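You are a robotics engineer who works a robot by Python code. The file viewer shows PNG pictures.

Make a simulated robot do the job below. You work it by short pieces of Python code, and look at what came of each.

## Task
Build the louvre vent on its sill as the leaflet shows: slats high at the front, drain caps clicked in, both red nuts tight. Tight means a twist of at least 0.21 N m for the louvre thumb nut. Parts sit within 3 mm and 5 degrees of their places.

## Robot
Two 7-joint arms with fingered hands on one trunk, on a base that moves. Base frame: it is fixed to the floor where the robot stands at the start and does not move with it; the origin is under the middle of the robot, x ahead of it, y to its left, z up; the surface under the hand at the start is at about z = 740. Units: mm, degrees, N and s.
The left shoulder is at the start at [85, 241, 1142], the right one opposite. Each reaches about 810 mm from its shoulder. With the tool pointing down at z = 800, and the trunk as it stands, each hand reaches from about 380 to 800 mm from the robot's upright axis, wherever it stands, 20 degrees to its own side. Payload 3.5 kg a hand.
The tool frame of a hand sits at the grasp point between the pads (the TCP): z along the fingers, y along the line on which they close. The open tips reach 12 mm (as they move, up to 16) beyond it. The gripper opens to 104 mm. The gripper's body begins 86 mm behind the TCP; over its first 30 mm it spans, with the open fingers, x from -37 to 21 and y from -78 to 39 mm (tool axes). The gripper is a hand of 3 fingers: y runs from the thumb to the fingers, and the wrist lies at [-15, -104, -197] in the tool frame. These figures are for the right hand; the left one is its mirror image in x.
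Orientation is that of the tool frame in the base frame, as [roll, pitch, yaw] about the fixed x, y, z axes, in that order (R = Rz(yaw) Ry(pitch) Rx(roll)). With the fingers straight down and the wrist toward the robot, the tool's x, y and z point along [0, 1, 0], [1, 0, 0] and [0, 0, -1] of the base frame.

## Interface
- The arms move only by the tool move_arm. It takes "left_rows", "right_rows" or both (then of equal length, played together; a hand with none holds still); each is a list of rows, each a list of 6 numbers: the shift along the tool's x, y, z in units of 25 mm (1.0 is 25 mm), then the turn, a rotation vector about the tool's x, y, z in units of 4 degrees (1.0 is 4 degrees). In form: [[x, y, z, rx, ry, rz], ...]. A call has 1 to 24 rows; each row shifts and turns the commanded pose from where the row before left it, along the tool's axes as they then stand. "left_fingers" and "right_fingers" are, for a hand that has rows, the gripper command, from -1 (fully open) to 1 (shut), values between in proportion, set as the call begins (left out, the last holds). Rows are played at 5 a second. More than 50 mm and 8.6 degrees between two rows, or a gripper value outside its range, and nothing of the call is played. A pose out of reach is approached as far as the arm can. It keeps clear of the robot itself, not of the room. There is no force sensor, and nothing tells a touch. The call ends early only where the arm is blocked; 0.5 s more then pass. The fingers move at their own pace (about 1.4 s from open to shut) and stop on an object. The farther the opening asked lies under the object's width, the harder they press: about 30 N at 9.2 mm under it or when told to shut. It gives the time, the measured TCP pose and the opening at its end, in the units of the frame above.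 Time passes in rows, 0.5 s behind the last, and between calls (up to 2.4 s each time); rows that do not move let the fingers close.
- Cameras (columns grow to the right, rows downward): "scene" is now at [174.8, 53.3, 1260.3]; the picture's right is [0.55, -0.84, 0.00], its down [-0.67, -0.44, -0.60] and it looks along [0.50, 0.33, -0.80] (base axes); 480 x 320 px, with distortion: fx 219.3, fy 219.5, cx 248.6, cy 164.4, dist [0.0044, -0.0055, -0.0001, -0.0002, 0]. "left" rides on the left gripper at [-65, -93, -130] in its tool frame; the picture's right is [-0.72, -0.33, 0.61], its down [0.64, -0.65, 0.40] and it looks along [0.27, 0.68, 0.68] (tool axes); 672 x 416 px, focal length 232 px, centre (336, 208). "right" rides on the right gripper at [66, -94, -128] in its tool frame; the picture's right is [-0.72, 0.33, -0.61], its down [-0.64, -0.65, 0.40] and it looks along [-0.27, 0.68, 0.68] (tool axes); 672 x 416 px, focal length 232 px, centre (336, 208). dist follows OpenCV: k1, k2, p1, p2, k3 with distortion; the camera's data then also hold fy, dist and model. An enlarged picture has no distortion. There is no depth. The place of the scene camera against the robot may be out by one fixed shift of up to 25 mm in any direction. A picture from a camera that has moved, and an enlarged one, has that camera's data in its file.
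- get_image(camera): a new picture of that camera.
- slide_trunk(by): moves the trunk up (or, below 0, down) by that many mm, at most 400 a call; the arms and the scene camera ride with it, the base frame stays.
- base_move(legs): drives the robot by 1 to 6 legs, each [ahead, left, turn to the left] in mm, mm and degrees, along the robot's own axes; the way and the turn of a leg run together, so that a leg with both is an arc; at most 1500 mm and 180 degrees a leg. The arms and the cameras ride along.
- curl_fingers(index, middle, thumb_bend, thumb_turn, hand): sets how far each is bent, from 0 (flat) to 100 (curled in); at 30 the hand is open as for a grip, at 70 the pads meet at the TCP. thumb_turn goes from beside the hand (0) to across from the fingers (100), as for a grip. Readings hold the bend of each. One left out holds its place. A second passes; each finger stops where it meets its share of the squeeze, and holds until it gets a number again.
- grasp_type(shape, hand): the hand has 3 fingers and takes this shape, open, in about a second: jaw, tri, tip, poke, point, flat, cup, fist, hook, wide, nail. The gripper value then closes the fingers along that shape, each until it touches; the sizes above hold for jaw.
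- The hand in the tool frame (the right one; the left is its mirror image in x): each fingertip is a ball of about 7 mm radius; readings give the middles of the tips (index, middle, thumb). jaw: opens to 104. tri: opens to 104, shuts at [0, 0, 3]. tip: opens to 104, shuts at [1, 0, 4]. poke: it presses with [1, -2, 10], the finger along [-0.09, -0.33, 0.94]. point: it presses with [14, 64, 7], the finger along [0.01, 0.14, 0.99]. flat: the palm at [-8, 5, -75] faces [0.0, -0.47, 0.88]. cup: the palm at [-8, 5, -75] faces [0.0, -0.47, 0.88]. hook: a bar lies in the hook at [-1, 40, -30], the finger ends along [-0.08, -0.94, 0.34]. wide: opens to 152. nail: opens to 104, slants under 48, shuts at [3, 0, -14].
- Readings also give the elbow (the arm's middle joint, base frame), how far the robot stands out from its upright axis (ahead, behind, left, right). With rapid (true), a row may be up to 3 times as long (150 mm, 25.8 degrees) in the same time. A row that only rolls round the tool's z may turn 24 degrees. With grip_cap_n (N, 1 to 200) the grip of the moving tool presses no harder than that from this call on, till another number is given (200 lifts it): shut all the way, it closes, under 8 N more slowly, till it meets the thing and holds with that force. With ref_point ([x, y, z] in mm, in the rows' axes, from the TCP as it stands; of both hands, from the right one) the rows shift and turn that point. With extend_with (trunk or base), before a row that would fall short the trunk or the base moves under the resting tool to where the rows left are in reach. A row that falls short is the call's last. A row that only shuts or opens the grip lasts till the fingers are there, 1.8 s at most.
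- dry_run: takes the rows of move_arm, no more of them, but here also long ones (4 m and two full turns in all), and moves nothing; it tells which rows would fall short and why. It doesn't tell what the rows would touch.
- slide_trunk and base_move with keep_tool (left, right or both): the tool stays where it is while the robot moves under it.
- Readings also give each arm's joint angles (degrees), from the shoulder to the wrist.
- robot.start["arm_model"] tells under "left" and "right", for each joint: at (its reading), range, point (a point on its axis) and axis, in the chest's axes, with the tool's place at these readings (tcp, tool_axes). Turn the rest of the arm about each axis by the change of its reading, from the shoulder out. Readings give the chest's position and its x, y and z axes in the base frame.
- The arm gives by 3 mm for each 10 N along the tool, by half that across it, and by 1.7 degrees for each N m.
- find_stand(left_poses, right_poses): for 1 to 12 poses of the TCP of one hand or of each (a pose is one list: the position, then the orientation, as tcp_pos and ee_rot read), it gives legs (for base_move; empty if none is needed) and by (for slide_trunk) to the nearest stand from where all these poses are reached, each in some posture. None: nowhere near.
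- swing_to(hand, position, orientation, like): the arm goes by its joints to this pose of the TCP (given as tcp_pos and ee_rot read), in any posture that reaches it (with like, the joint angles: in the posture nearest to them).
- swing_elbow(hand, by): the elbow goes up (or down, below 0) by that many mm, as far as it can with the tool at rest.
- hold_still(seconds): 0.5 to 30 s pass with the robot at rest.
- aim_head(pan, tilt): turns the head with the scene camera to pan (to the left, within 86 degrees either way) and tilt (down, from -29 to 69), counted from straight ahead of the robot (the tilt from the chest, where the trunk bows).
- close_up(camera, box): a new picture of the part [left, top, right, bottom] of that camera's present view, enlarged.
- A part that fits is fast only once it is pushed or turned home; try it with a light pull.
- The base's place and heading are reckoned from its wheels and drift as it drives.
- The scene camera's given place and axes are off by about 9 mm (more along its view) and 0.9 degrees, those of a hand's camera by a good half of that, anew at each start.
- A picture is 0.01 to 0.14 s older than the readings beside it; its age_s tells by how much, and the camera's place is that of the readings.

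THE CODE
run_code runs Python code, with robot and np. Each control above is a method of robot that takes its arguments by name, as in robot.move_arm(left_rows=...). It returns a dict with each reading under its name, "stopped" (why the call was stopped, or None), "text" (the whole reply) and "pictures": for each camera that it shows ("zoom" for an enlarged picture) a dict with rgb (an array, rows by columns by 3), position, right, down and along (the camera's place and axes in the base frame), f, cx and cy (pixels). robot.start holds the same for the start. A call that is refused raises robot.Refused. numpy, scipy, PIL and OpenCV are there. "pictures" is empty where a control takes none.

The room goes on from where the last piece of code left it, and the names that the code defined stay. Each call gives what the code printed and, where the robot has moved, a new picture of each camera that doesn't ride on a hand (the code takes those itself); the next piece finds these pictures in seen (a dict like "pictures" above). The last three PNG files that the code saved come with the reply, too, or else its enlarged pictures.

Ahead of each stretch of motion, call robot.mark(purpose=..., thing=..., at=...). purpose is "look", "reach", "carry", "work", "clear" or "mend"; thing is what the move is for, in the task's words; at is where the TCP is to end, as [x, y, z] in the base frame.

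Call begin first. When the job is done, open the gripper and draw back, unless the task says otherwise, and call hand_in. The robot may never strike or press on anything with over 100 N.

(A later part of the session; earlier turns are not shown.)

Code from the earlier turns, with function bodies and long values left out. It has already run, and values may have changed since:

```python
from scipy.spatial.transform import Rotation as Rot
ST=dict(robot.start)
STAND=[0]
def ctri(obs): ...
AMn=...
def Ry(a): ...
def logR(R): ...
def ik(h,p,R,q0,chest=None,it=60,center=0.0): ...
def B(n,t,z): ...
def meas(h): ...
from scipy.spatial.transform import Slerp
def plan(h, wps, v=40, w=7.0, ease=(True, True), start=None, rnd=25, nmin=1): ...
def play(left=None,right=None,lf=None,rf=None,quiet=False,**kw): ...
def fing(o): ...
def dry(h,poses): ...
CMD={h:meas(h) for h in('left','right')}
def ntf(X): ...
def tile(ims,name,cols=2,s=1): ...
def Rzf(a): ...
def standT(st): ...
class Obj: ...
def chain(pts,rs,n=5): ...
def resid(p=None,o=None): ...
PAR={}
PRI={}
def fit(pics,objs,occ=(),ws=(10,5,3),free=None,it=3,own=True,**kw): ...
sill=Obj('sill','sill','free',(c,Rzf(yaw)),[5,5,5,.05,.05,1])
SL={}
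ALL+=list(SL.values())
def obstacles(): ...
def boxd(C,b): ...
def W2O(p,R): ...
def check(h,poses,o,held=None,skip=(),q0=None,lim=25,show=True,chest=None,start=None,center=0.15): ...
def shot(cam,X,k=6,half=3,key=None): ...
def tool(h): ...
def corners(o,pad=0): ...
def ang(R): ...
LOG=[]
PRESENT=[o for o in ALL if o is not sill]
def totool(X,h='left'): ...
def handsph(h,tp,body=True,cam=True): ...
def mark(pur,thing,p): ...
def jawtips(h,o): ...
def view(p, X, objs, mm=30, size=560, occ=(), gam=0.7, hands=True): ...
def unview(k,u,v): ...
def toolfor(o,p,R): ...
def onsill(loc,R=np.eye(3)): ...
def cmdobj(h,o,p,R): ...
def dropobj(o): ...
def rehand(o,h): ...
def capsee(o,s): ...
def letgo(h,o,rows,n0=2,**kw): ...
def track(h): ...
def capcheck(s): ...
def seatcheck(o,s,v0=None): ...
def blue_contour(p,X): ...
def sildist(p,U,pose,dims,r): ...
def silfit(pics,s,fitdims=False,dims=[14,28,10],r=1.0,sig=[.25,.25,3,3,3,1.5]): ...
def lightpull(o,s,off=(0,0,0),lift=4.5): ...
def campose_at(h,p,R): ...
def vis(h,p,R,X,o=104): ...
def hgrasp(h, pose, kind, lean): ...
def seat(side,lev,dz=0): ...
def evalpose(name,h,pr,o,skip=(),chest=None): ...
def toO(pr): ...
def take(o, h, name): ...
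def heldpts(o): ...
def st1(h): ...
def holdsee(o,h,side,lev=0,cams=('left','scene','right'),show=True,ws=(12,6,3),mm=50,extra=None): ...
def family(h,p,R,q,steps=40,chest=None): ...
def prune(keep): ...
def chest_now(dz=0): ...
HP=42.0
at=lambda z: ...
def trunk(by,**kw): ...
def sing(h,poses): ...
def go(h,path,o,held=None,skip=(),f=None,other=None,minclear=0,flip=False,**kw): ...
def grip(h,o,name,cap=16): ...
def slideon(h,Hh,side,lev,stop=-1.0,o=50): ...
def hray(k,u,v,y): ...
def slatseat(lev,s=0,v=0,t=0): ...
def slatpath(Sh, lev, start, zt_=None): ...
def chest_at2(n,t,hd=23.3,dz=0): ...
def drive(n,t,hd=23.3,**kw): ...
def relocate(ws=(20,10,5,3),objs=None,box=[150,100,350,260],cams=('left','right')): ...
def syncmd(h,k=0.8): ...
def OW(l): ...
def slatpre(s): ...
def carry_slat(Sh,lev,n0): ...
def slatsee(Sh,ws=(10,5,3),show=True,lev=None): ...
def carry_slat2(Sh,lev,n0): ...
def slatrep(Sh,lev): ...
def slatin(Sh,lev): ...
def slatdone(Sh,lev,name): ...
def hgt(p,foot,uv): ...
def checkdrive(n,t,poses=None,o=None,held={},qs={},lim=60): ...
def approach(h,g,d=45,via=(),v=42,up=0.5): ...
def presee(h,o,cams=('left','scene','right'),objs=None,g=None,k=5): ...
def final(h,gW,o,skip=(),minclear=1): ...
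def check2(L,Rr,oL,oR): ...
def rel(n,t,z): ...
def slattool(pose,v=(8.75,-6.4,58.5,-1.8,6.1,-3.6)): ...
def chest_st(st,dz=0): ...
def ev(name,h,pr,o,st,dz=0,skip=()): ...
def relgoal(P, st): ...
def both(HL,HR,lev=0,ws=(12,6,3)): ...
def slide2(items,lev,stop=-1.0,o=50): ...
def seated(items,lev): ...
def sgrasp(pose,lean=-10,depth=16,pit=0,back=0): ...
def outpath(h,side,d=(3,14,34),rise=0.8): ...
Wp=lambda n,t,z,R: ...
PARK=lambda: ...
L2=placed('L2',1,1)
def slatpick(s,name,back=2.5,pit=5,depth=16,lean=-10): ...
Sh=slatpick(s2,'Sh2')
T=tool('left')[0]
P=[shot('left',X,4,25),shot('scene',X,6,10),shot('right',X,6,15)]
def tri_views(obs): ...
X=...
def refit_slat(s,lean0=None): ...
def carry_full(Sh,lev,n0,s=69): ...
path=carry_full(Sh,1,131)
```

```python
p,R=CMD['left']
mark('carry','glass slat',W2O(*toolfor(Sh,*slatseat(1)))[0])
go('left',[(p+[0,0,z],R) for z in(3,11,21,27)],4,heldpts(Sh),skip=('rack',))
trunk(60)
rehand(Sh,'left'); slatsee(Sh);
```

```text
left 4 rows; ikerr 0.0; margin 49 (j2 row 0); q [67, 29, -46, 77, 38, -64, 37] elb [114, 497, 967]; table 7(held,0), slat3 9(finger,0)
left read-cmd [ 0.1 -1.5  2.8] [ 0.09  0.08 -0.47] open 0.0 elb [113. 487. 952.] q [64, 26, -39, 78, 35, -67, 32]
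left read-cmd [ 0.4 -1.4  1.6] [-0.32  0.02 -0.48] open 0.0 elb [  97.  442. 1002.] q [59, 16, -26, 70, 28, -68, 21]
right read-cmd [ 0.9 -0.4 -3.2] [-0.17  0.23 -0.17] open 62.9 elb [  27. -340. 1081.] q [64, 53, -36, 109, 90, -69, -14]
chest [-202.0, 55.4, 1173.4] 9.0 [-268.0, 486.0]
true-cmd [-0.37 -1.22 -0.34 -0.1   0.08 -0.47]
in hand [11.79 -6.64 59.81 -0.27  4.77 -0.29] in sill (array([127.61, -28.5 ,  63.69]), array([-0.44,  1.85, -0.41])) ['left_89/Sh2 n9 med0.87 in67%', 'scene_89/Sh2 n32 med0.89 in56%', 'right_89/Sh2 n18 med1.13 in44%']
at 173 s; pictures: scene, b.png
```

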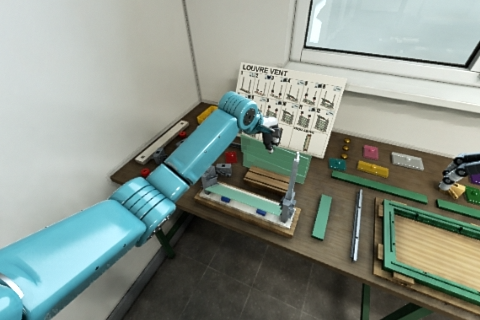

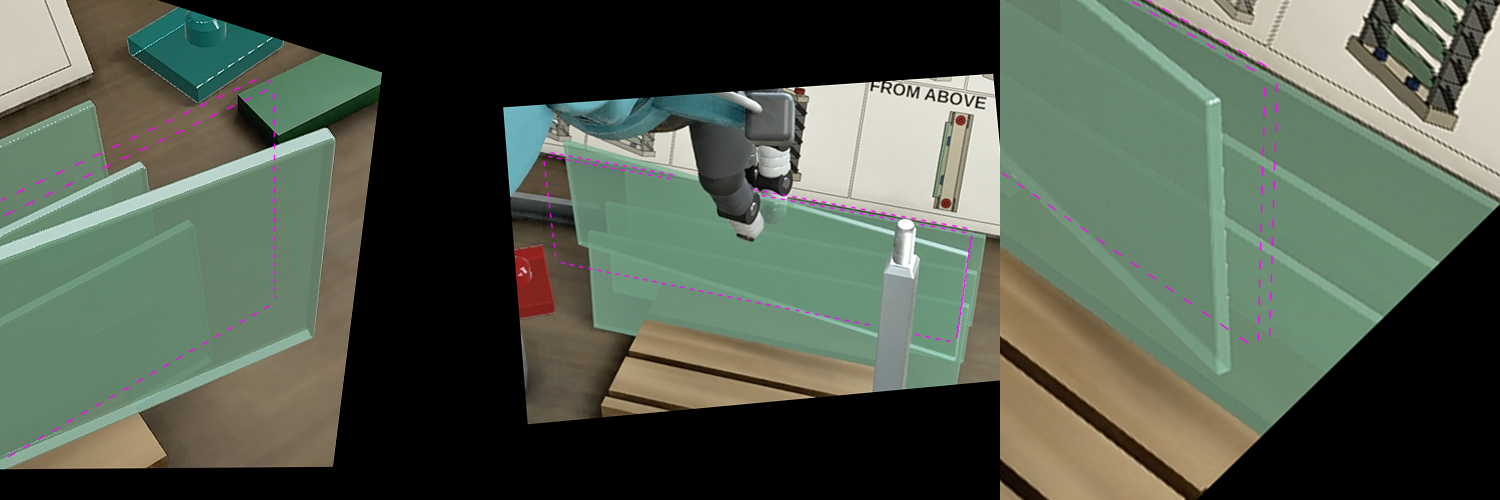

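```python
print(ST['left_fingertips'],ST['left_opening'],ST['left_bend'])
PAR[Sh.pn]=np.array([11.4,-3.0,61.2,0,1.4,-9.])
P=slatsee(Sh,ws=(20,10,5,3),show=False)
T=tool('left')[0]; X=np.array([T+[0,0,35],T-[0,0,25],T+B(45,0,0),T-B(30,0,0)])
Q=[shot('left',X,4,25),shot('scene',X,6,10),shot('right',X,6,15)]; r=Sh.pose()[0]+Sh.pose()[1]@[0,-110,25]
tile([view(P[0],r,[Sh],60,480),view(P[1],Sh.pose()[0]+[0,0,35],[Sh],135,480),view(P[2],r,[Sh],60,480)]+[view(p,T+B(3,0,5),[Sh],32,480,occ=[sill]) for p in Q],'b.png',3)
```

```text
[[-8.7, 4.9, 4.6], [10.4, 7.8, 3.7], [1.0, -6.3, 2.4]] 0.0 [70.0, 69.0, 70.0, 100.0]
true-cmd [-0.43 -1.31 -0.38 -0.06  0.05 -0.47]
in hand [ 8.25 -3.77 61.6  -1.25  1.85 -8.88] in sill (array([130.51, -32.34,  62.74]), array([-1.09, -1.2 , -9.  ])) ['left_89/Sh2 n53 med1.35 in40%', 'scene_89/Sh2 n36 med0.33 in92%', 'right_89/Sh2 n32 med0.13 in100%']
at 173 s; pictures: b.png
```

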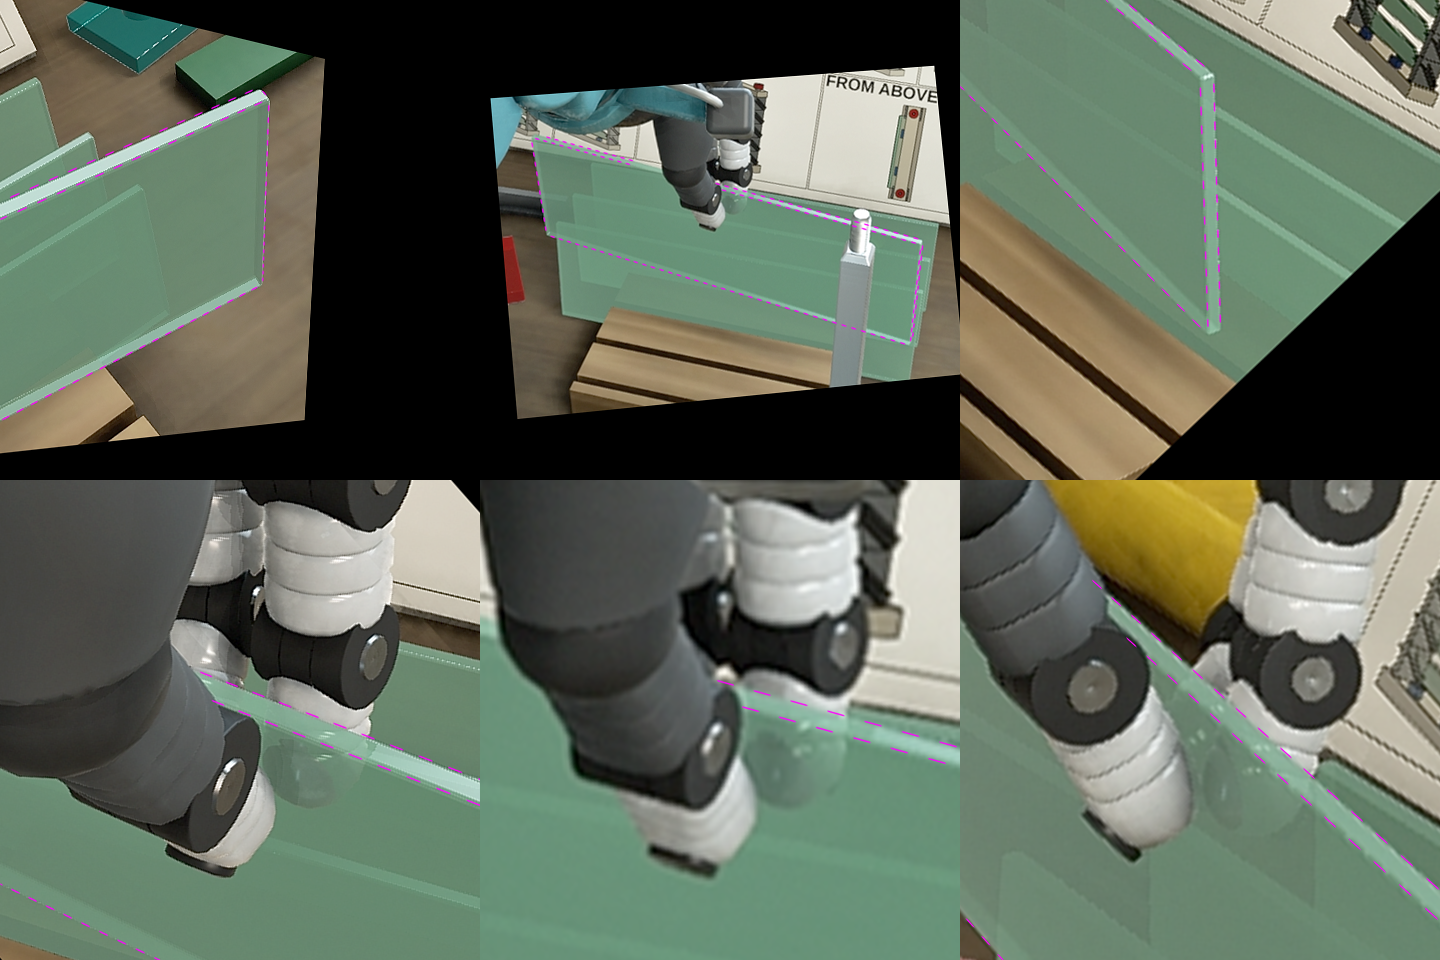

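```python
def carry3(Sh,lev,n0,s=70,sag=(0,-2.5,0,0,3,0)):
    P=lambda n,t,z,yaw,pit:W2O(*toolfor(Sh,*onsill([n,t,z],Rzf(yaw)@Ry(-pit)))); zb=max(66,HP*(lev+1)+16)
    w=[P(min(n0-16,125),-22,zb,-13,1),P(55,-2,zb,-25,0),P(0,0,zb,-26,0),P(-62,0,zb,-24,8),P(-54,0,zb+8,-6,35)]
    old=PAR[Sh.pn].copy(); PAR[Sh.pn]+=sag
    w.append(W2O(*toolfor(Sh,*slatseat(lev,s+7,6)))); last=W2O(*toolfor(Sh,*slatseat(lev,s,1))); PAR[Sh.pn]=old
    return plan('left',w,rnd=18,v=32,w=6.5)+[last]
path=carry3(Sh,1,131); go('left',path,4,heldpts(Sh),minclear=8)
PAR[Sh.pn]+=[0,-2.5,0,0,3,0]; print(ST['left_fingertips']); P=slatsee(Sh,ws=(20,10,5,3),lev=1)
```

```text
left 19 rows; ikerr 0.0; margin 5 (j4 row 12); q [-16, -1, 3, 122, -60, 5, 72] elb [-242, 367, 884]; R2 12(held,18), postR 13(held,3), postL 13(held,7), L2 13(held,18), R2_rib 20(held,18), L2_rib 21(held,18)
left read-cmd [ 0.1 -0.3  2.4] [-0.16  0.17 -0.33] open 0.0 elb [-242.  388.  884.] q [-16, 3, 0, 122, -6, 2, 20]
[[-6.4, 5.9, 4.9], [10.0, 6.4, 3.7], [0.7, -5.8, 3.7]]
true-cmd [-0.13  0.11  0.9  -0.06  0.09 -0.27]
in hand [ 5.82 -3.85 60.91  0.9   4.16 -9.43] in sill (array([-36.85,  -2.02,  93.91]), array([  2.86, -55.4 ,  -1.07])) ['left_90/Sh2 n33 med1.00 in52%', 'scene_90/Sh2 n39 med0.73 in59%', 'right_90/Sh2 n17 med0.50 in71%']
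vs seat (v,t,s) [ 4.2 -2.  71.9] [ 1.99 -0.42 -0.6 ] lead corners v [array([  5.4, 113.9,  75.9]), array([   3. , -117.9,   67.9])]
at 177 s; pictures: scene, b.png
```

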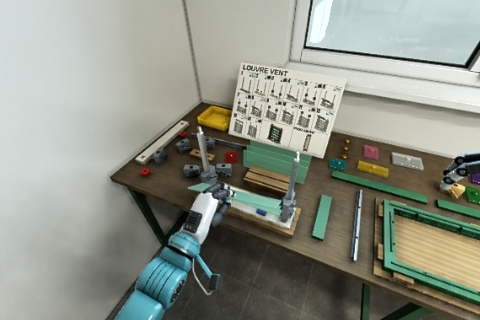

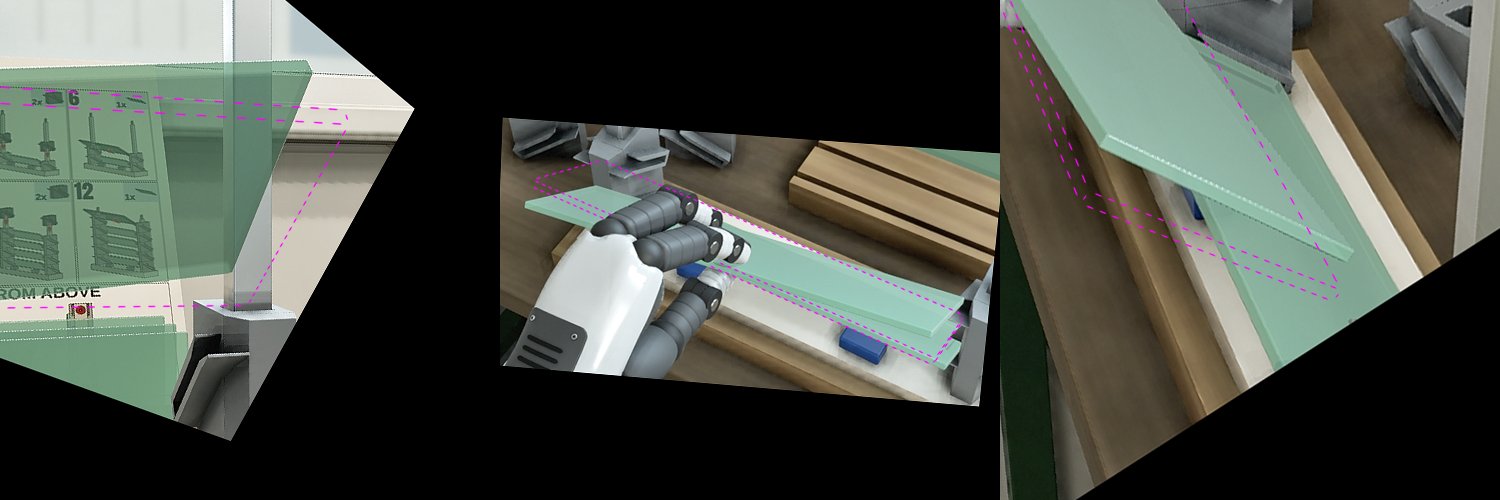

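```python
def yawtips():
    t=np.array(ST['left_fingertips']); return np.degrees(np.arctan2(t[0,1]-t[1,1],t[1,0]-t[0,0]))
PAR[Sh.pn]=np.array([9.5,-6,61.2,-1,4.5,yawtips()]); P=slatsee(Sh,ws=(24,12,6,3),lev=1)
```

```text
true-cmd [-0.11  0.1   0.89 -0.06  0.09 -0.27]
in hand [ 9.42 -7.78 61.63 -0.23  6.33 -2.58] in sill (array([-37.85,   0.81,  89.45]), array([ -7.96, -52.97,  10.35])) ['left_90/Sh2 n50 med0.66 in74%', 'scene_90/Sh2 n43 med0.27 in91%', 'right_90/Sh2 n38 med0.46 in87%']
vs seat (v,t,s) [-0.   0.8 70.2] [0.42 1.59 6.21] lead corners v [array([-12.6, 116.1,  71.2]), array([  12.5, -114.5,   69.2])]
at 177 s; pictures: b.png
```

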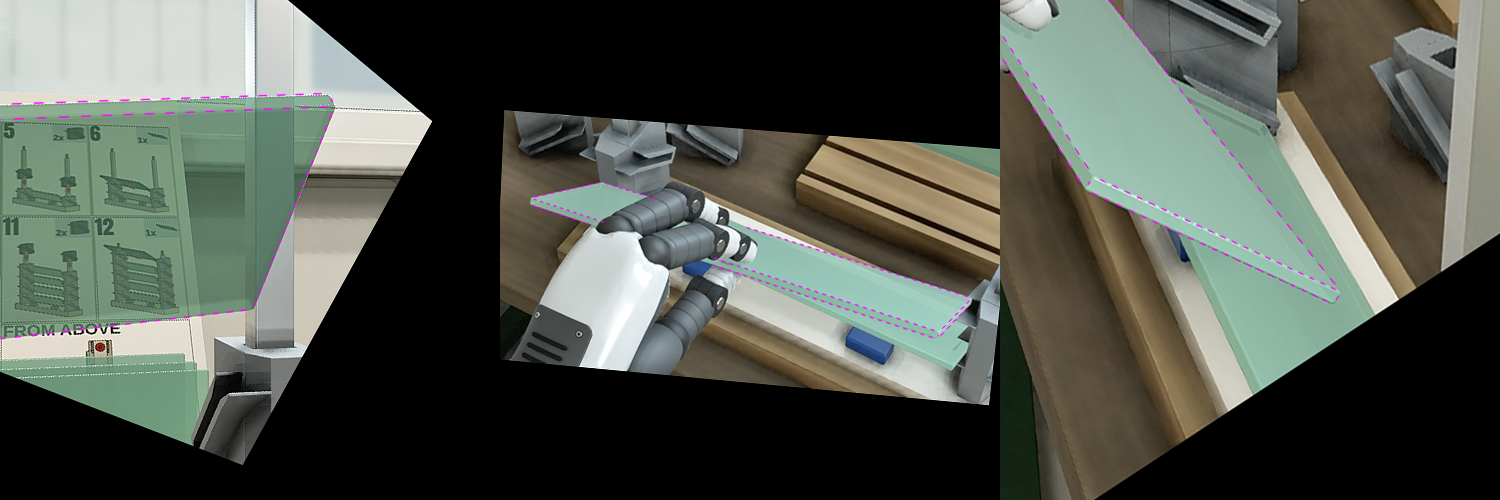

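```python
def slatcorr(Sh,lev,s=61,v=0):
    g=cmdobj('left',Sh,*slatseat(lev,s,v)); path=plan('left',[g],v=6,w=2.5,nmin=3); go('left',path,4,heldpts(Sh),minclear=1); print(ST['left_fingertips'],yawtips())
    return slatsee(Sh,ws=(14,7,3),lev=lev)
P=slatcorr(Sh,1)
```

```text
left 5 rows; ikerr 0.0; margin 23 (j4 row 0); q [-14, 9, -1, 118, -2, 6, 17] elb [-232, 418, 884]; R2 3(held,4), L2 4(held,4), R2_rib 10(held,4), L2_rib 11(held,4), postR 23(held,2), postL 24(held,4)
left read-cmd [-0.1 -0.4  3.3] [-0.15 -0.04 -0.4 ] open 0.0 elb [-235.  419.  887.] q [-14, 9, -1, 119, -6, 6, 20]
[[-6.7, 7.0, 4.6], [12.6, 5.2, 2.6], [-0.9, -5.5, 2.9]] 5.328234781979843
true-cmd [-1.05 -0.21  1.71 -0.11 -0.08 -0.29]
in hand [ 6.83 -6.19 61.8   0.55  4.72 -2.42] in sill (array([-30.68,  -2.54,  86.81]), array([  0.28, -56.75,   0.51])) ['left_91/Sh2 n27 med0.63 in63%', 'scene_91/Sh2 n37 med0.87 in51%', 'right_91/Sh2 n18 med0.83 in61%']
vs seat (v,t,s) [ 1.9 -2.5 62.8] [ 0.7  -1.75  0.29] lead corners v [array([  1.3, 113.4,  64.2]), array([   2.5, -118.5,   61.4])]
at 179 s; pictures: scene, b.png
```

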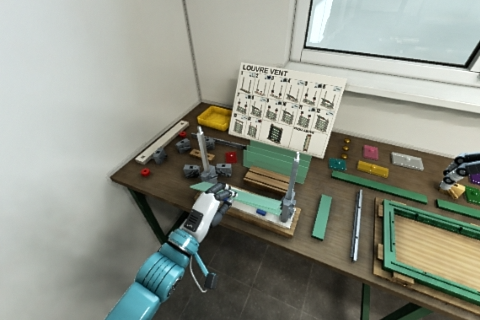

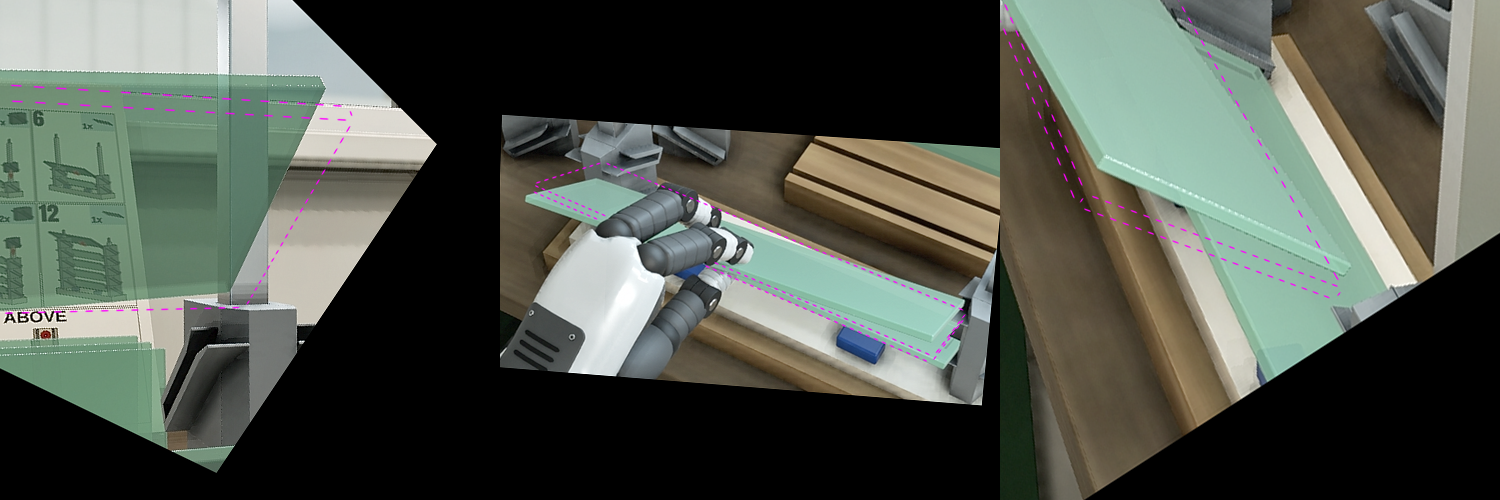

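```python
PAR[Sh.pn]=np.array([10,-7.8,61.6,-.3,6.3,4.]); P=slatsee(Sh,ws=(24,12,6,3),lev=1,show=False)
l=Sh.pose()[0]+Sh.pose()[1]@[0,112,5]; r=Sh.pose()[0]+Sh.pose()[1]@[0,-110,25]
X=np.array([l+[0,0,30],l-[0,0,30],l+B(0,30,0),l-B(0,30,0)]); Q=[shot('scene',X,6,6),shot('right',X,6,10),shot('left',X,6,10)]
tile([view(P[0],r,[Sh],60,480),view(P[1],Sh.pose()[0]+[0,0,20],[Sh],135,480),view(P[2],r,[Sh],60,480)]+[view(p,l,[Sh,L2],35,480,occ=[sill]) for p in Q],'b.png',3)
```

```text
true-cmd [-0.98 -0.22  1.66 -0.11 -0.08 -0.28]
in hand [10.06 -9.27 61.48  0.67  7.6   1.75] in sill (array([-31.87,   0.53,  83.8 ]), array([ -5.6 , -53.66,   7.55])) ['left_91/Sh2 n50 med0.59 in84%', 'scene_91/Sh2 n43 med0.30 in88%', 'right_91/Sh2 n39 med0.54 in90%']
vs seat (v,t,s) [-1.2  0.5 62. ] [0.53 1.12 4.46] lead corners v [array([-10.3, 116.2,  63.2]), array([   7.8, -115.1,   60.9])]
at 179 s; pictures: b.png
```

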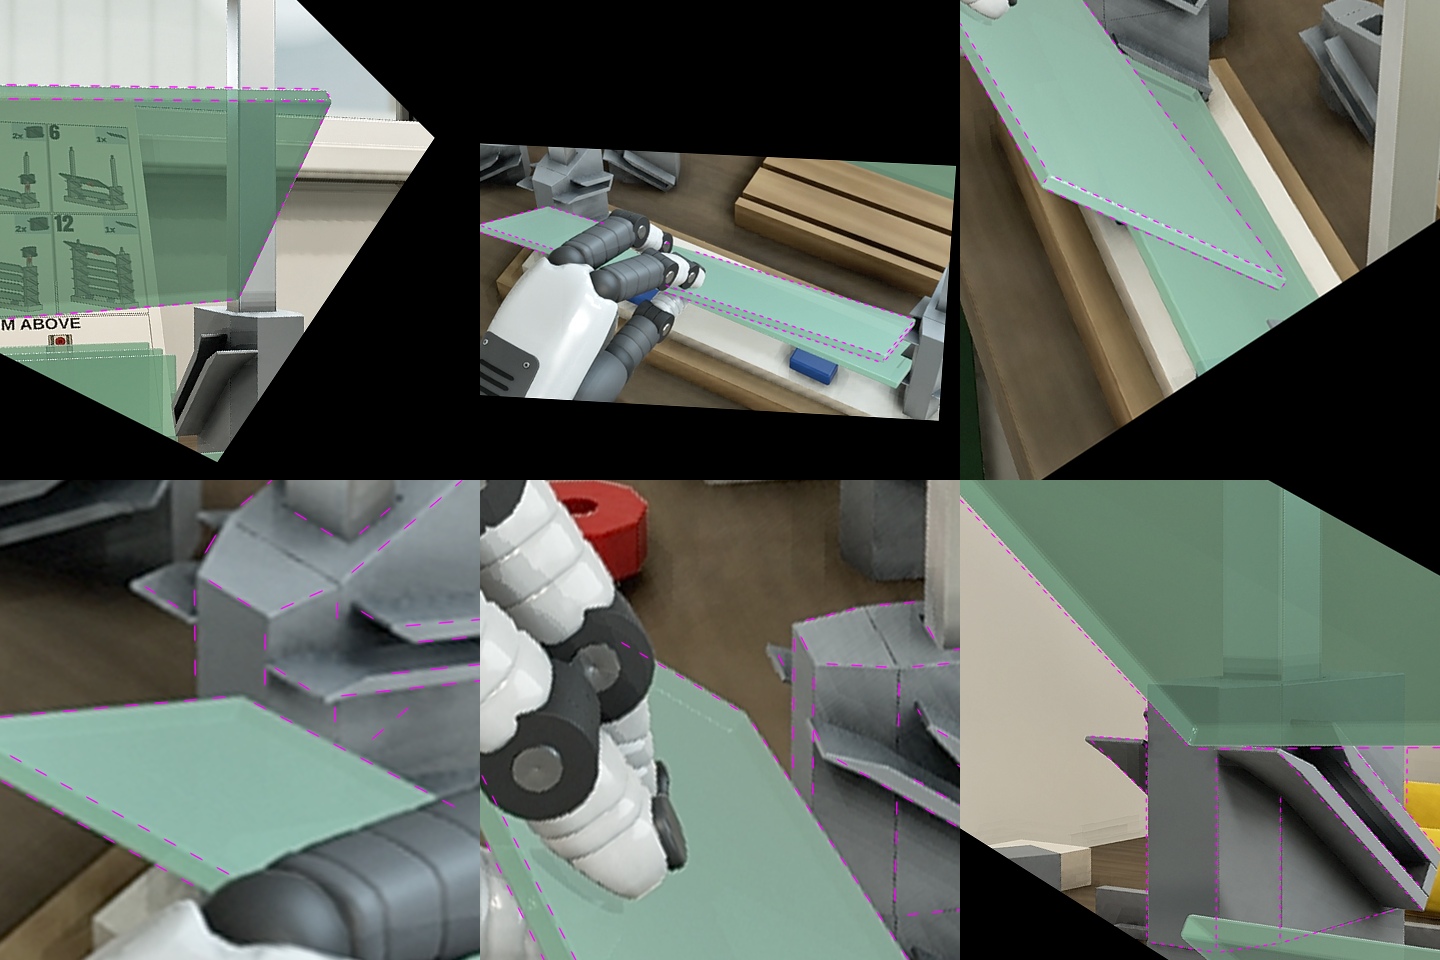

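```python
def slatlay(Sh,lev,vh=8):
    gs=[cmdobj('left',Sh,*slatseat(lev,s,v)) for s,v in((61,vh),(54,vh),(49.5,vh),(49,vh*.5),(48,0),(47,-2.2))]
    path=plan('left',[gs[0]],v=6,w=2.5,nmin=2,ease=(False,False))+gs[1:]
    go('left',path,4,heldpts(Sh),minclear=-3); print(ST['left_fingertips'],yawtips())
slatlay(Sh,1)
def slatfit(Sh,lev,s):
    # start from the pose that the lips give it
    rehand(Sh,'left'); tp,tR=tool('left'); p,R=Sh.pose(); Rs=slatseat(lev)[1]; e=np.degrees(logR(Rs.T@R)); PAR[Sh.pn][5]-=e[2]
    return slatsee(Sh,ws=(20,10,5,3),lev=lev)
P=slatfit(Sh,1,47)
```

```text
left 7 rows; ikerr 0.0; margin 26 (j4 row 0); q [-11, 14, -2, 113, 0, 10, 15] elb [-216, 441, 885]; R2_rib -2(held,6), L2_rib -2(held,6), L2 1(held,5), R2 1(held,6), postR 10(held,3), postL 11(held,3)
left read-cmd [ 0.2 -0.4  1.1] [ 0.19 -0.03 -0.25] open 0.0 elb [-216.  435.  885.] q [-11, 13, -2, 114, -6, 10, 20]
[[-6.7, 7.0, 4.6], [11.4, 5.6, 2.8], [-0.9, -5.5, 2.9]] 4.422911428550352
true-cmd [-0.03 -0.04  1.06  0.18 -0.11 -0.2 ]
in hand [ 9.04 -8.63 61.56  0.16  6.99  1.91] in sill (array([-18.89,  -1.01,  74.53]), array([ -0.28, -55.76,  -0.05])) ['left_92/Sh2 n49 med0.63 in90%', 'scene_92/Sh2 n46 med0.30 in85%', 'right_92/Sh2 n37 med0.60 in89%']
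vs seat (v,t,s) [-1.4 -1.  46.1] [-0.32 -0.76 -0.03] lead corners v [array([ -1.3, 115. ,  45.4]), array([  -1.5, -117. ,   46.7])]
at 181 s; pictures: scene, b.png
```

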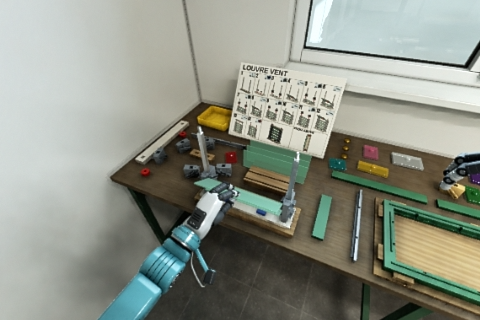

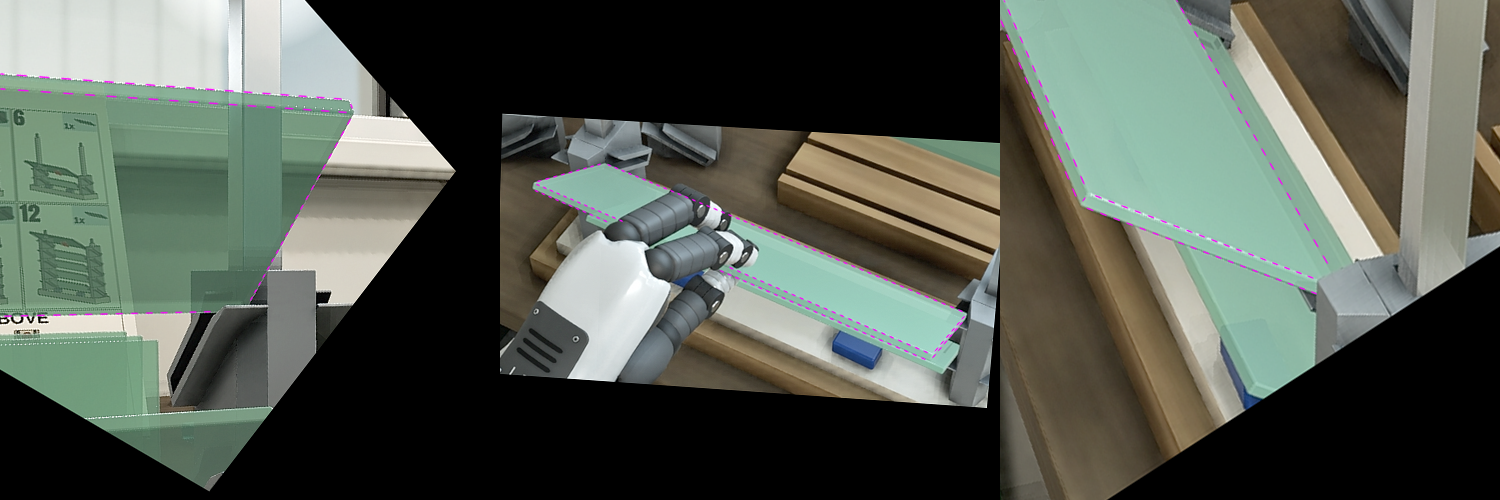

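```python
def slatin2(Sh,lev):
    g=cmdobj('left',Sh,*slatseat(lev,0)); Rs=W2O(np.zeros(3),slatseat(lev)[1])[1]; ax=Rs[:,2]; at=lambda s,v=0:(g[0]+ax*s+Rs[:,0]*v,g[1])
    s0=(Sh.pose()[0]-slatseat(lev)[0])@slatseat(lev)[1][:,2]; e0=(meas('left')[0]-CMD['left'][0])@ax
    first=[at(s0-2,-.6),at(s0-6),at(34),at(27)]; rest=[at(s) for s in(21,13,6,2,-0.8)]
    check('left',first+rest,4); t=dry('left',first+rest)
    if not t.startswith('every'): print(t); raise RuntimeError('not played')
    play(left=first,quiet=True); st1('left'); e=(meas('left')[0]-CMD['left'][0])@ax-e0
    if e>3: raise RuntimeError('blocked')
    play(left=rest,quiet=True); st1('left')
slatin2(Sh,1); P=slatsee(Sh,lev=1)
```

```text
left 9 rows; ikerr 0.0; margin 30 (j4 row 0); q [-3, 14, -5, 103, 3, 12, 12] elb [-176, 440, 877]; S1 12(thumb,8)
left read-cmd [1.1 0.4 1.5] [-0.14 -0.5  -0.55] open 0.0 elb [-198.  437.  878.] q [-8, 13, -3, 110, -6, 10, 21]
left read-cmd [-0.6 -1.5  1.8] [ 0.18 -0.11 -0.27] open 0.0 elb [-177.  433.  872.] q [-3, 12, -4, 103, -6, 12, 20]
true-cmd [-0.56 -1.05  1.37  0.26 -0.13 -0.22]
in hand [ 9.32 -8.36 61.5   0.15  6.85  1.75] in sill (array([19.58, -0.43, 49.38]), array([  0.36, -55.19,  -0.4 ])) ['left_94/Sh2 n44 med0.57 in77%', 'scene_94/Sh2 n33 med0.32 in94%', 'right_94/Sh2 n21 med0.31 in90%']
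vs seat (v,t,s) [ 0.1 -0.4  0.1] [ 0.03 -0.19 -0.23] lead corners v [array([  0.5, 115.6,   0.2]), array([  -0.4, -116.4,    0.1])]
at 184 s; pictures: scene, b.png
```

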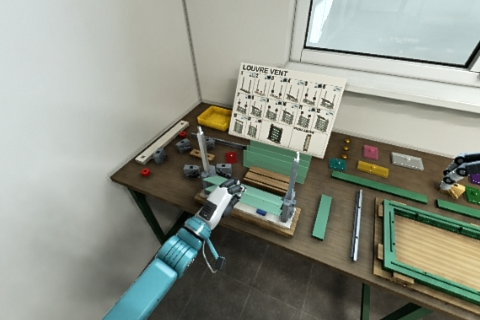

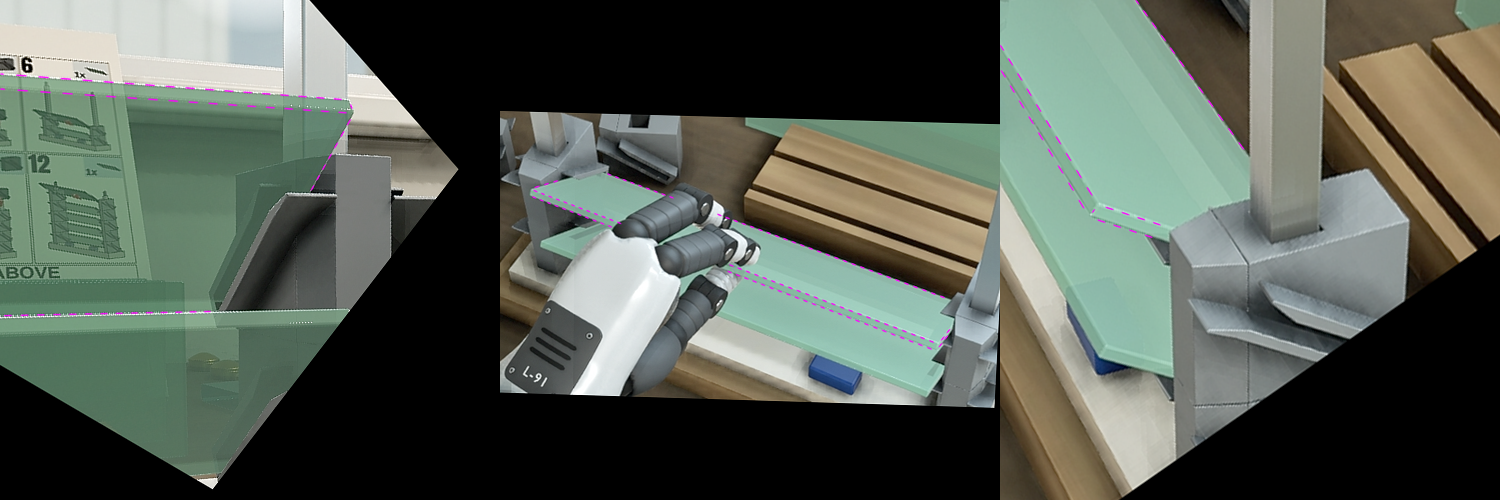

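```python
def handclear(h,P,o,skip=(),only=None):
    O=obstacles(); C0,r0=handsph(h,jawtips(h,o)); C=P[0]+C0@P[1].T; lab=['finger']*30+['thumb']*20+['body']*20+['wrist']*8+['cam']*2; best=(1e9,)
    for n,b in O.items():
        if n in skip or n.split('_')[0] in skip or (only and n not in only): continue
        d=boxd(C,b)-r0; j=d.argmin()
        if d[j]<best[0]: best=(round(d[j]),n,lab[j])
    return best
for kind,o in(('end',48),('side',20)):
    for lev in(2,3,4):
        print(kind,lev,[(ln,min(handclear('left',hgrasp('left',seat(1,lev,dz),kind,ln),o,only=('postL',))[0] for dz in(0,15,30,45,60))) for ln in(-30,-25,-20,-15,-10,0,10,15,20,25,30)])
H_={o.name:o for o in ALL}
for n in('h7','h1','h4','h2','h3','hR1'):
    for kind,o in(('end',61),('side',32)):
        print(n,kind,[(ln,)+handclear('left',hgrasp('left',H_[n].pose(),kind,ln),o,skip=(n,'table'))[:2] for ln in(-25,-15,0,15,25,35)])
```

```text
end 2 [(-30, 18), (-25, 12), (-20, 4), (-15, -4), (-10, -13), (0, -14), (10, -17), (15, -8), (20, 1), (25, 8), (30, 16)]
end 3 [(-30, 18), (-25, 12), (-20, 4), (-15, -3), (-10, -7), (0, -7), (10, -7), (15, -5), (20, 1), (25, 8), (30, 16)]
end 4 [(-30, 18), (-25, 18), (-20, 18), (-15, 18), (-10, 18), (0, 18), (10, 18), (15, 18), (20, 18), (25, 18), (30, 18)]
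side 2 [(-30, 4), (-25, 4), (-20, 4), (-15, 4), (-10, 0), (0, -17), (10, -15), (15, -19), (20, -12), (25, -4), (30, 3)]
side 3 [(-30, 4), (-25, 4), (-20, 4), (-15, 4), (-10, 3), (0, -5), (10, -5), (15, -5), (20, -6), (25, -3), (30, 3)]
side 4 [(-30, 4), (-25, 4), (-20, 4), (-15, 4), (-10, 4), (0, 4), (10, 4), (15, 4), (20, 4), (25, 4), (30, 4)]
h7 end [(-25, 5, 'wall'), (-15, 18, 'bar'), (0, 19, 'bar'), (15, 20, 'bar'), (25, 21, 'h1'), (35, 15, 'h1')]
h7 side [(-25, -63, 'wall'), (-15, -53, 'wall'), (0, -39, 'wall'), (15, -24, 'wall'), (25, -15, 'wall'), (35, -6, 'wall')]
h1 end [(-25, -12, 'wall'), (-15, 18, 'wall'), (0, 23, 'h7_rib'), (15, 21, 'h2'), (25, 16, 'h2'), (35, 10, 'h2')]
h1 side [(-25, 13, 'cblock'), (-15, 14, 'cblock'), (0, 16, 'cblock'), (15, 11, 'wall'), (25, -2, 'wall'), (35, -13, 'wall')]
h4 end [(-25, -45, 'postL'), (-15, -26, 'postL'), (0, 20, 'postL'), (15, 33, 'h3'), (25, 33, 'h3'), (35, 32, 'h3')]
h4 side [(-25, 61, 'cblock'), (-15, 35, 'postL'), (0, 0, 'postL'), (15, -11, 'postL'), (25, -26, 'postL'), (35, -46, 'postL')]
h2 end [(-25, 12, 'h1_rib'), (-15, 14, 'h1_rib'), (0, 17, 'h1_rib'), (15, 19, 'h1_rib'), (25, 20, 'h1_rib'), (35, -3, 'leaf')]
h2 side [(-25, 13, 'rail'), (-15, 14, 'rail'), (0, 14, 'rail'), (15, 12, 'rail'), (25, 11, 'rail'), (35, 11, 'rail')]
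h3 end [(-25, 19, 'slat3'), (-15, 23, 'slat3'), (0, 26, 'tile'), (15, 23, 'L2'), (25, 4, 'L2'), (35, -14, 'L2')]
h3 side [(-25, 16, 'slat3'), (-15, 20, 'tile'), (0, 20, 'tile'), (15, 20, 'tile'), (25, 20, 'tile'), (35, 20, 'tile')]
hR1 end [(-25, -27, 'wposts'), (-15, -36, 'wposts'), (0, -35, 'wposts'), (15, -55, 'wposts'), (25, -25, 'wposts'), (35, -29, 'wsill')]
hR1 side [(-25, 27, 'otile'), (-15, 28, 'otile'), (0, 29, 'otile'), (15, 29, 'otile'), (25, 29, 'otile'), (35, 21, 'wposts')]
at 184 s; pictures: none, as the robot has not moved
```

```python
import time
SEEDS={'left':[np.array(x,float) for x in([60,40,-35,85,55,-65,30],[85,60,-40,70,85,-75,-30],[60,10,-55,85,35,-65,70])]}; SEEDS['right']=SEEDS['left']
def quick(h,PW,o,st,z,skip=(),seeds=None):
    ch=chest_st(st,z-ST['chest position'][2]); P=W2O(*PW); m=AMn[h]; best=None
    for q0 in seeds or SEEDS[h]:
        q,e,pts=ik(h,*P,q0,ch,it=25,center=0.8)
        if e>0.5: q,e,pts=ik(h,*P,q,ch,it=15)
        if e<2 and q[1]<100:
            mg=np.minimum(q-m['rng'][:,0],m['rng'][:,1]-q); mg[3]=min(mg[3],q[3]-15)
            if best is None or mg.min()>best[0]: best=(mg.min(),mg.argmin()+1,q,pts)
            if mg.min()>20: break
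    if best is None: return (-1,0,0,0,'')
    t,Rs=standT(STAND[0]); pts=best[3]; ca,ra=chain([pts[5],pts[4],pts[3],pts[1]],[48,45,58,58],6); C=np.array(ca)@Rs.T+t; O=obstacles(); cl=min(((boxd(C,b)-np.array(ra)).min(),n) for n,b in O.items() if n in('postL','postR','wall','leaf','wposts','prack','wsill','table'))
    S=ch[0]+ch[1]@np.array([20,543.5 if h=='left' else -543.5,0]); sg=np.linalg.norm(P[0]+P[1]@np.array([15 if h=='left' else -15,-104,-197])-S)
    return (int(best[0]),best[1],int(sg),int(cl[0]),cl[1])
def table(jobs,stands):
    print('stand'.ljust(18),*[j[0].ljust(13) for j in jobs])
    for st in stands:
        row=[]
        for nm,h,PW in jobs:
            r=quick(h,PW,0,st[:2],st[2]); row.append(('--' if r[0]<0 else '%d/j%d%s%s'%(r[0],r[1],' s%d'%r[2] if r[2]<325 else '',' c%d'%r[3] if r[3]<25 else '')).ljust(13))
        print(str(st).ljust(18),*row)
t0=time.time(); G=lambda n,k,ln,h='left':hgrasp(h,H_[n].pose(),k,ln); Sx=lambda side,lev,k,ln,hov,h='left':hgrasp(h,seat(side,0,253) if hov else seat(side,lev),k,ln)
jobs=[('h7+26','left',G('h7','end',26)),('h1+26','left',G('h1','end',26)),('L3hov','left',Sx(1,2,'end',26,1)),('L3','left',Sx(1,2,'end',26,0)),('R3hov','left',Sx(-1,2,'end',26,1)),('R3','left',Sx(-1,2,'end',26,0)),('slat3pick','left',sgrasp(SL[2].pose(),-10,12,5)),('slat3mid','left',slattool(onsill([-54,0,150],Rzf(-6)@Ry(-40))))]
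table(jobs,[(n,t,z) for n in(-222,-170,-120) for t in(122,190) for z in(1115,1173,1235)]); print(time.time()-t0)
```

```text
stand              h7+26         h1+26         L3hov         L3            R3hov         R3            slat3pick     slat3mid     
(-222, 122, 1115)  27/j4         --            15/j6         24/j6         12/j6         12/j6         39/j4 c23     --           
(-222, 122, 1173)  --            --            20/j6         30/j6         14/j6         15/j6         8/j4          2/j4         
(-222, 122, 1235)  --            --            25/j6         39/j6         16/j6         22/j6         --            15/j4        
(-222, 190, 1115)  45/j4         13/j4         13/j6         19/j6         12/j6         12/j6         36/j2 c11     --           
(-222, 190, 1173)  19/j4         --            17/j6         23/j6         14/j6         15/j6         --            2/j4         
(-222, 190, 1235)  --            --            20/j6         32/j6         16/j6         18/j2         --            15/j4        
(-170, 122, 1115)  50/j4         25/j4         11/j6         18/j4         11/j6         12/j6         52/j6 c1      --           
(-170, 122, 1173)  30/j4         --            17/j6         27/j4         14/j6         9/j6          45/j4 c18     --           
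(-170, 122, 1235)  --            --            22/j6         34/j6         14/j6         14/j6         14/j4         7/j4         
(-170, 190, 1115)  49/j6         44/j4         9/j6          14/j6         11/j6         12/j6         45/j2 c-11    --           
(-170, 190, 1173)  46/j4         19/j4         13/j6         19/j6         13/j6         9/j6          38/j2 c5      --           
(-170, 190, 1235)  14/j4         --            17/j6         26/j6         14/j6         14/j6         7/j4          7/j4         
(-120, 122, 1115)  58/j6         47/j4         7/j6          7/j4          11/j6         11/j6         48/j6 c-14    --           
(-120, 122, 1173)  50/j4         26/j4         13/j6         15/j4         13/j6         8/j6          54/j2 c0      --           
(-120, 122, 1235)  24/j4         --            17/j4         27/j4         14/j6         7/j6          45/j4 c18     2/j4         
(-120, 190, 1115)  48/j6         62/j4         6/j6          7/j4          11/j6         11/j6         45/j6 c-28    --           
(-120, 190, 1173)  54/j6         45/j4         10/j6         14/j6         13/j6         9/j6          46/j2 c-12    --           
(-120, 190, 1235)  42/j4         11/j4         13/j6         21/j6         14/j6         7/j6          38/j2 c5      --           
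12.30802869796753
at 184 s; pictures: none, as the robot has not moved
```

```python
jobs=[('h3-25','left',G('h3','end',-25)),('h3 0','left',G('h3','end',0)),('Rhov-25','left',Sx(-1,3,'end',-25,1)),('R4-25','left',Sx(-1,3,'end',-25,0)),('h4s-14','left',G('h4','side',-14)),('h2s-14','left',G('h2','side',-14)),('h2s0','left',G('h2','side',0)),('Lhov s-14','left',Sx(1,3,'side',-14,1)),('L4 s-14','left',Sx(1,3,'side',-14,0)),('Lhov s0','left',Sx(1,3,'side',0,1)),('Rhov s0','left',Sx(-1,3,'side',0,1))]
table(jobs,[(n,t,z) for n in(-200,-130,-60) for t in(122,220,320) for z in(1115,1200)])
```

```text
stand              h3-25         h3 0          Rhov-25       R4-25         h4s-14        h2s-14        h2s0          Lhov s-14     L4 s-14       Lhov s0       Rhov s0      
(-200, 122, 1115)  --            --            30/j4         25/j4         60/j4         --            --            2/j5          3/j6          5/j6          23/j6        
(-200, 122, 1200)  --            --            34/j4         37/j4         45/j4         --            --            --            --            10/j6         28/j6        
(-200, 220, 1115)  --            30/j4         33/j6         32/j4         47/j4         --            --            2/j6          12/j6         13/j6         27/j6        
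(-200, 220, 1200)  --            --            37/j6         43/j4         60/j4         --            --            4/j6          13/j6         19/j6         32/j6        
(-200, 320, 1115)  --            37/j4         31/j2         31/j2         40/j4         18/j4         20/j4         9/j6          19/j6         20/j6         17/j2        
(-200, 320, 1200)  --            --            30/j2         28/j2         57/j2         --            --            12/j6         20/j6         25/j6         13/j2        
(-130, 122, 1115)  --            38/j6         14/j4         9/j4          44/j4         7/j4          27/j4         2/j6          11/j6         9/j6          28/j6        
(-130, 122, 1200)  --            5/j4          17/j4         20/j4         62/j4         --            --            5/j6          14/j6         16/j6         33/j6        
(-130, 220, 1115)  11/j4         45/j6         21/j4         17/j4         31/j4         42/j4         48/j4         9/j6          19/j6         18/j6         32/j6        
(-130, 220, 1200)  --            33/j4         24/j4         27/j4         49/j4         --            1/j4          14/j6         21/j6         24/j6         37/j6        
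(-130, 320, 1115)  27/j4         49/j6         29/j6         25/j6         24/j4 c5      56/j4         50/j6         16/j6         26/j6         24/j6         26/j2        
(-130, 320, 1200)  --            40/j4         30/j6         30/j2         42/j4         22/j4         25/j4         20/j6         28/j6         30/j6         25/j2        
(-60, 122, 1115)   20/j6         44/j6         --            --            31/j4 s281    48/j4         57/j4         4/j6          16/j6         12/j6         30/j4        
(-60, 122, 1200)   --            44/j6         2/j4          5/j4          48/j4         7/j4          29/j4         11/j6         20/j6         20/j6         32/j4        
(-60, 220, 1115)   29/j6         46/j4         9/j4          3/j4 c6       17/j4 s316    61/j4         55/j6         14/j6         24/j6         21/j6         35/j6        
(-60, 220, 1200)   12/j4         52/j6         10/j4         13/j4         35/j4         42/j4         49/j4         19/j6         27/j6         28/j6         38/j4        
(-60, 320, 1115)   36/j6         42/j4         24/j4         17/j6 c-3     10/j4 c-29    50/j4 c21     45/j6         21/j6         31/j6         28/j6 c22     30/j2        
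(-60, 320, 1200)   28/j4         57/j6         23/j6         22/j6         28/j4         56/j4         57/j2         26/j6         33/j6         32/j4 c23     31/j2
at 184 s; pictures: none, as the robot has not moved
```

```python
h7,h1,h2,h3,h4=[H_[n] for n in('h7','h1','h2','h3','h4')]
DEST=(-165,128); p,R=CMD['left']; ax=W2O(np.zeros(3),slatseat(1)[1])[1][:,2]
back=[(p+ax*d,R) for d in(6,20,38)]
g7=hgrasp('left',h7.pose(),'end',26); tL=relgoal((g7[0]+[0,0,125],g7[1]),DEST); Rm=Slerp([0,1],Rot.from_matrix([R,tL[1]]))
Wp=lambda n,t,z,R:(W2O(B(n,t,z),np.eye(3))[0],R)
a=plan('left',[Wp(268,400,885,Rm(.15).as_matrix()),Wp(270,520,895,Rm(.5).as_matrix()),Wp(305,640,900,Rm(.85).as_matrix()),tL],start=back[-1],ease=(False,True),v=42)
S2=Obj('S2','slat','on',(np.array([0,0,21+HP*1])+Ry(-55)@[0,0,-24],Ry(-55)),[1,1,1,.5,1,.5],ref='sill'); ALL.append(S2); PRESENT.append(S2)
q,_=check('left',back+a,16,lim=40); print(dry('left',back+a)[:200],sing('left',back+a))
checkdrive(*DEST,{'left':tL},{'left':16},qs={'left':q})
```

```text
left 16 rows; ikerr 0.0; margin 15 (j4 row 7); q [52, 52, -25, 67, 24, -68, 7] elb [11, 599, 1046]; S2 4(finger,0), S1 10(thumb,0)
every row is in reach
left fingertips at the last pose, as now bent (base frame): [[48.0, 825.0, 891.0], [37.0, 836.0, 900.0], [34.0, 820.0, 894.0]] [479, 468, 454, 416, 383, 360, 341, 326, 319, 322, 330, 345, 368, 397, 424, 438]
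drive left 
drive right
at 184 s; pictures: scene
```

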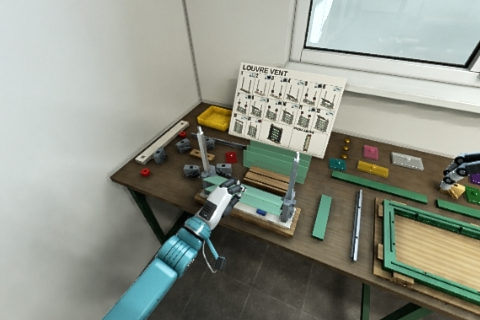

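```python
a=plan('left',[Wp(272,400,875,Rm(.15).as_matrix()),Wp(278,520,878,Rm(.5).as_matrix()),Wp(315,635,885,Rm(.85).as_matrix()),tL],start=back[-1],ease=(False,True),v=42)
print(sing('left',back+a)); mark('clear','glass slat',tL[0])
go('left',[CMD['left']]*2+back+a,16,f=fing(16),minclear=2); dropobj(Sh)
mark('reach','slat holder',W2O(*g7)[0]); drive(*DEST); trunk(-43)
ps=relocate(objs=[o for o in ALL if o.geo not in('cap','nut') and o.name!='hR1']); track('left'); track('right')
```

```text
[479, 468, 454, 421, 392, 370, 353, 340, 333, 336, 345, 360, 380, 404, 426, 438]
left 18 rows; ikerr 0.0; margin 18 (j4 row 8); q [51, 51, -22, 67, 23, -69, 6] elb [12, 596, 1042]; S2 4(finger,2), S1 8(thumb,0)
left read-cmd [2.  0.1 0.8] [-0.42 -0.12 -0.23] open 15.2 elb [  22.  584. 1029.] q [50, 47, -14, 67, 18, -71, 1]
left read-cmd [-1.1 -0.7  2.1] [-0.1  -0.2  -0.06] open 15.2 elb [  74.  595. 1028.] q [50, 47, -14, 68, 18, -71, 2]
right read-cmd [-0.9  0.2 -2.9] [-0.18  0.13  0.03] open 62.9 elb [  83. -334. 1078.] q [64, 53, -36, 109, 90, -69, -13]
robot [-164.  138.    0.] 23.1 [640.0, 240.0, 638.0, 550.0]
left read-cmd [-1.6 -0.9  2.5] [-0.06 -0.4  -0.14] open 15.2 elb [ 81. 591. 969.] q [47, 45, -6, 73, 15, -74, -1]
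right read-cmd [-1.6 -1.  -0.3] [-0.35  0.36 -0.07] open 62.9 elb [  95. -328. 1015.] q [61, 51, -27, 113, 87, -74, -12]
chest [-140.4, 91.3, 1130.5] 11.3 [-224.0, 530.0]
stand5 [ 3.78 -8.65 -0.  ] [array([-0.2, -0.5, -0.1, -0. , -0. ,  0. ]), array([ 0.1,  0. , -0.6,  0. ,  0. , -0.1]), array([-0.1,  0.3, -0.1,  0.1,  0.1,  0.1])]
true-cmd [-2.21 -0.32  2.27 -0.03 -0.28 -0.17]
true-cmd [-1.36 -0.55 -0.37 -0.19  0.35 -0.01]
at 191 s; pictures: scene, 2043_zoom.png, 2044_zoom.png, 2045_zoom.png
```

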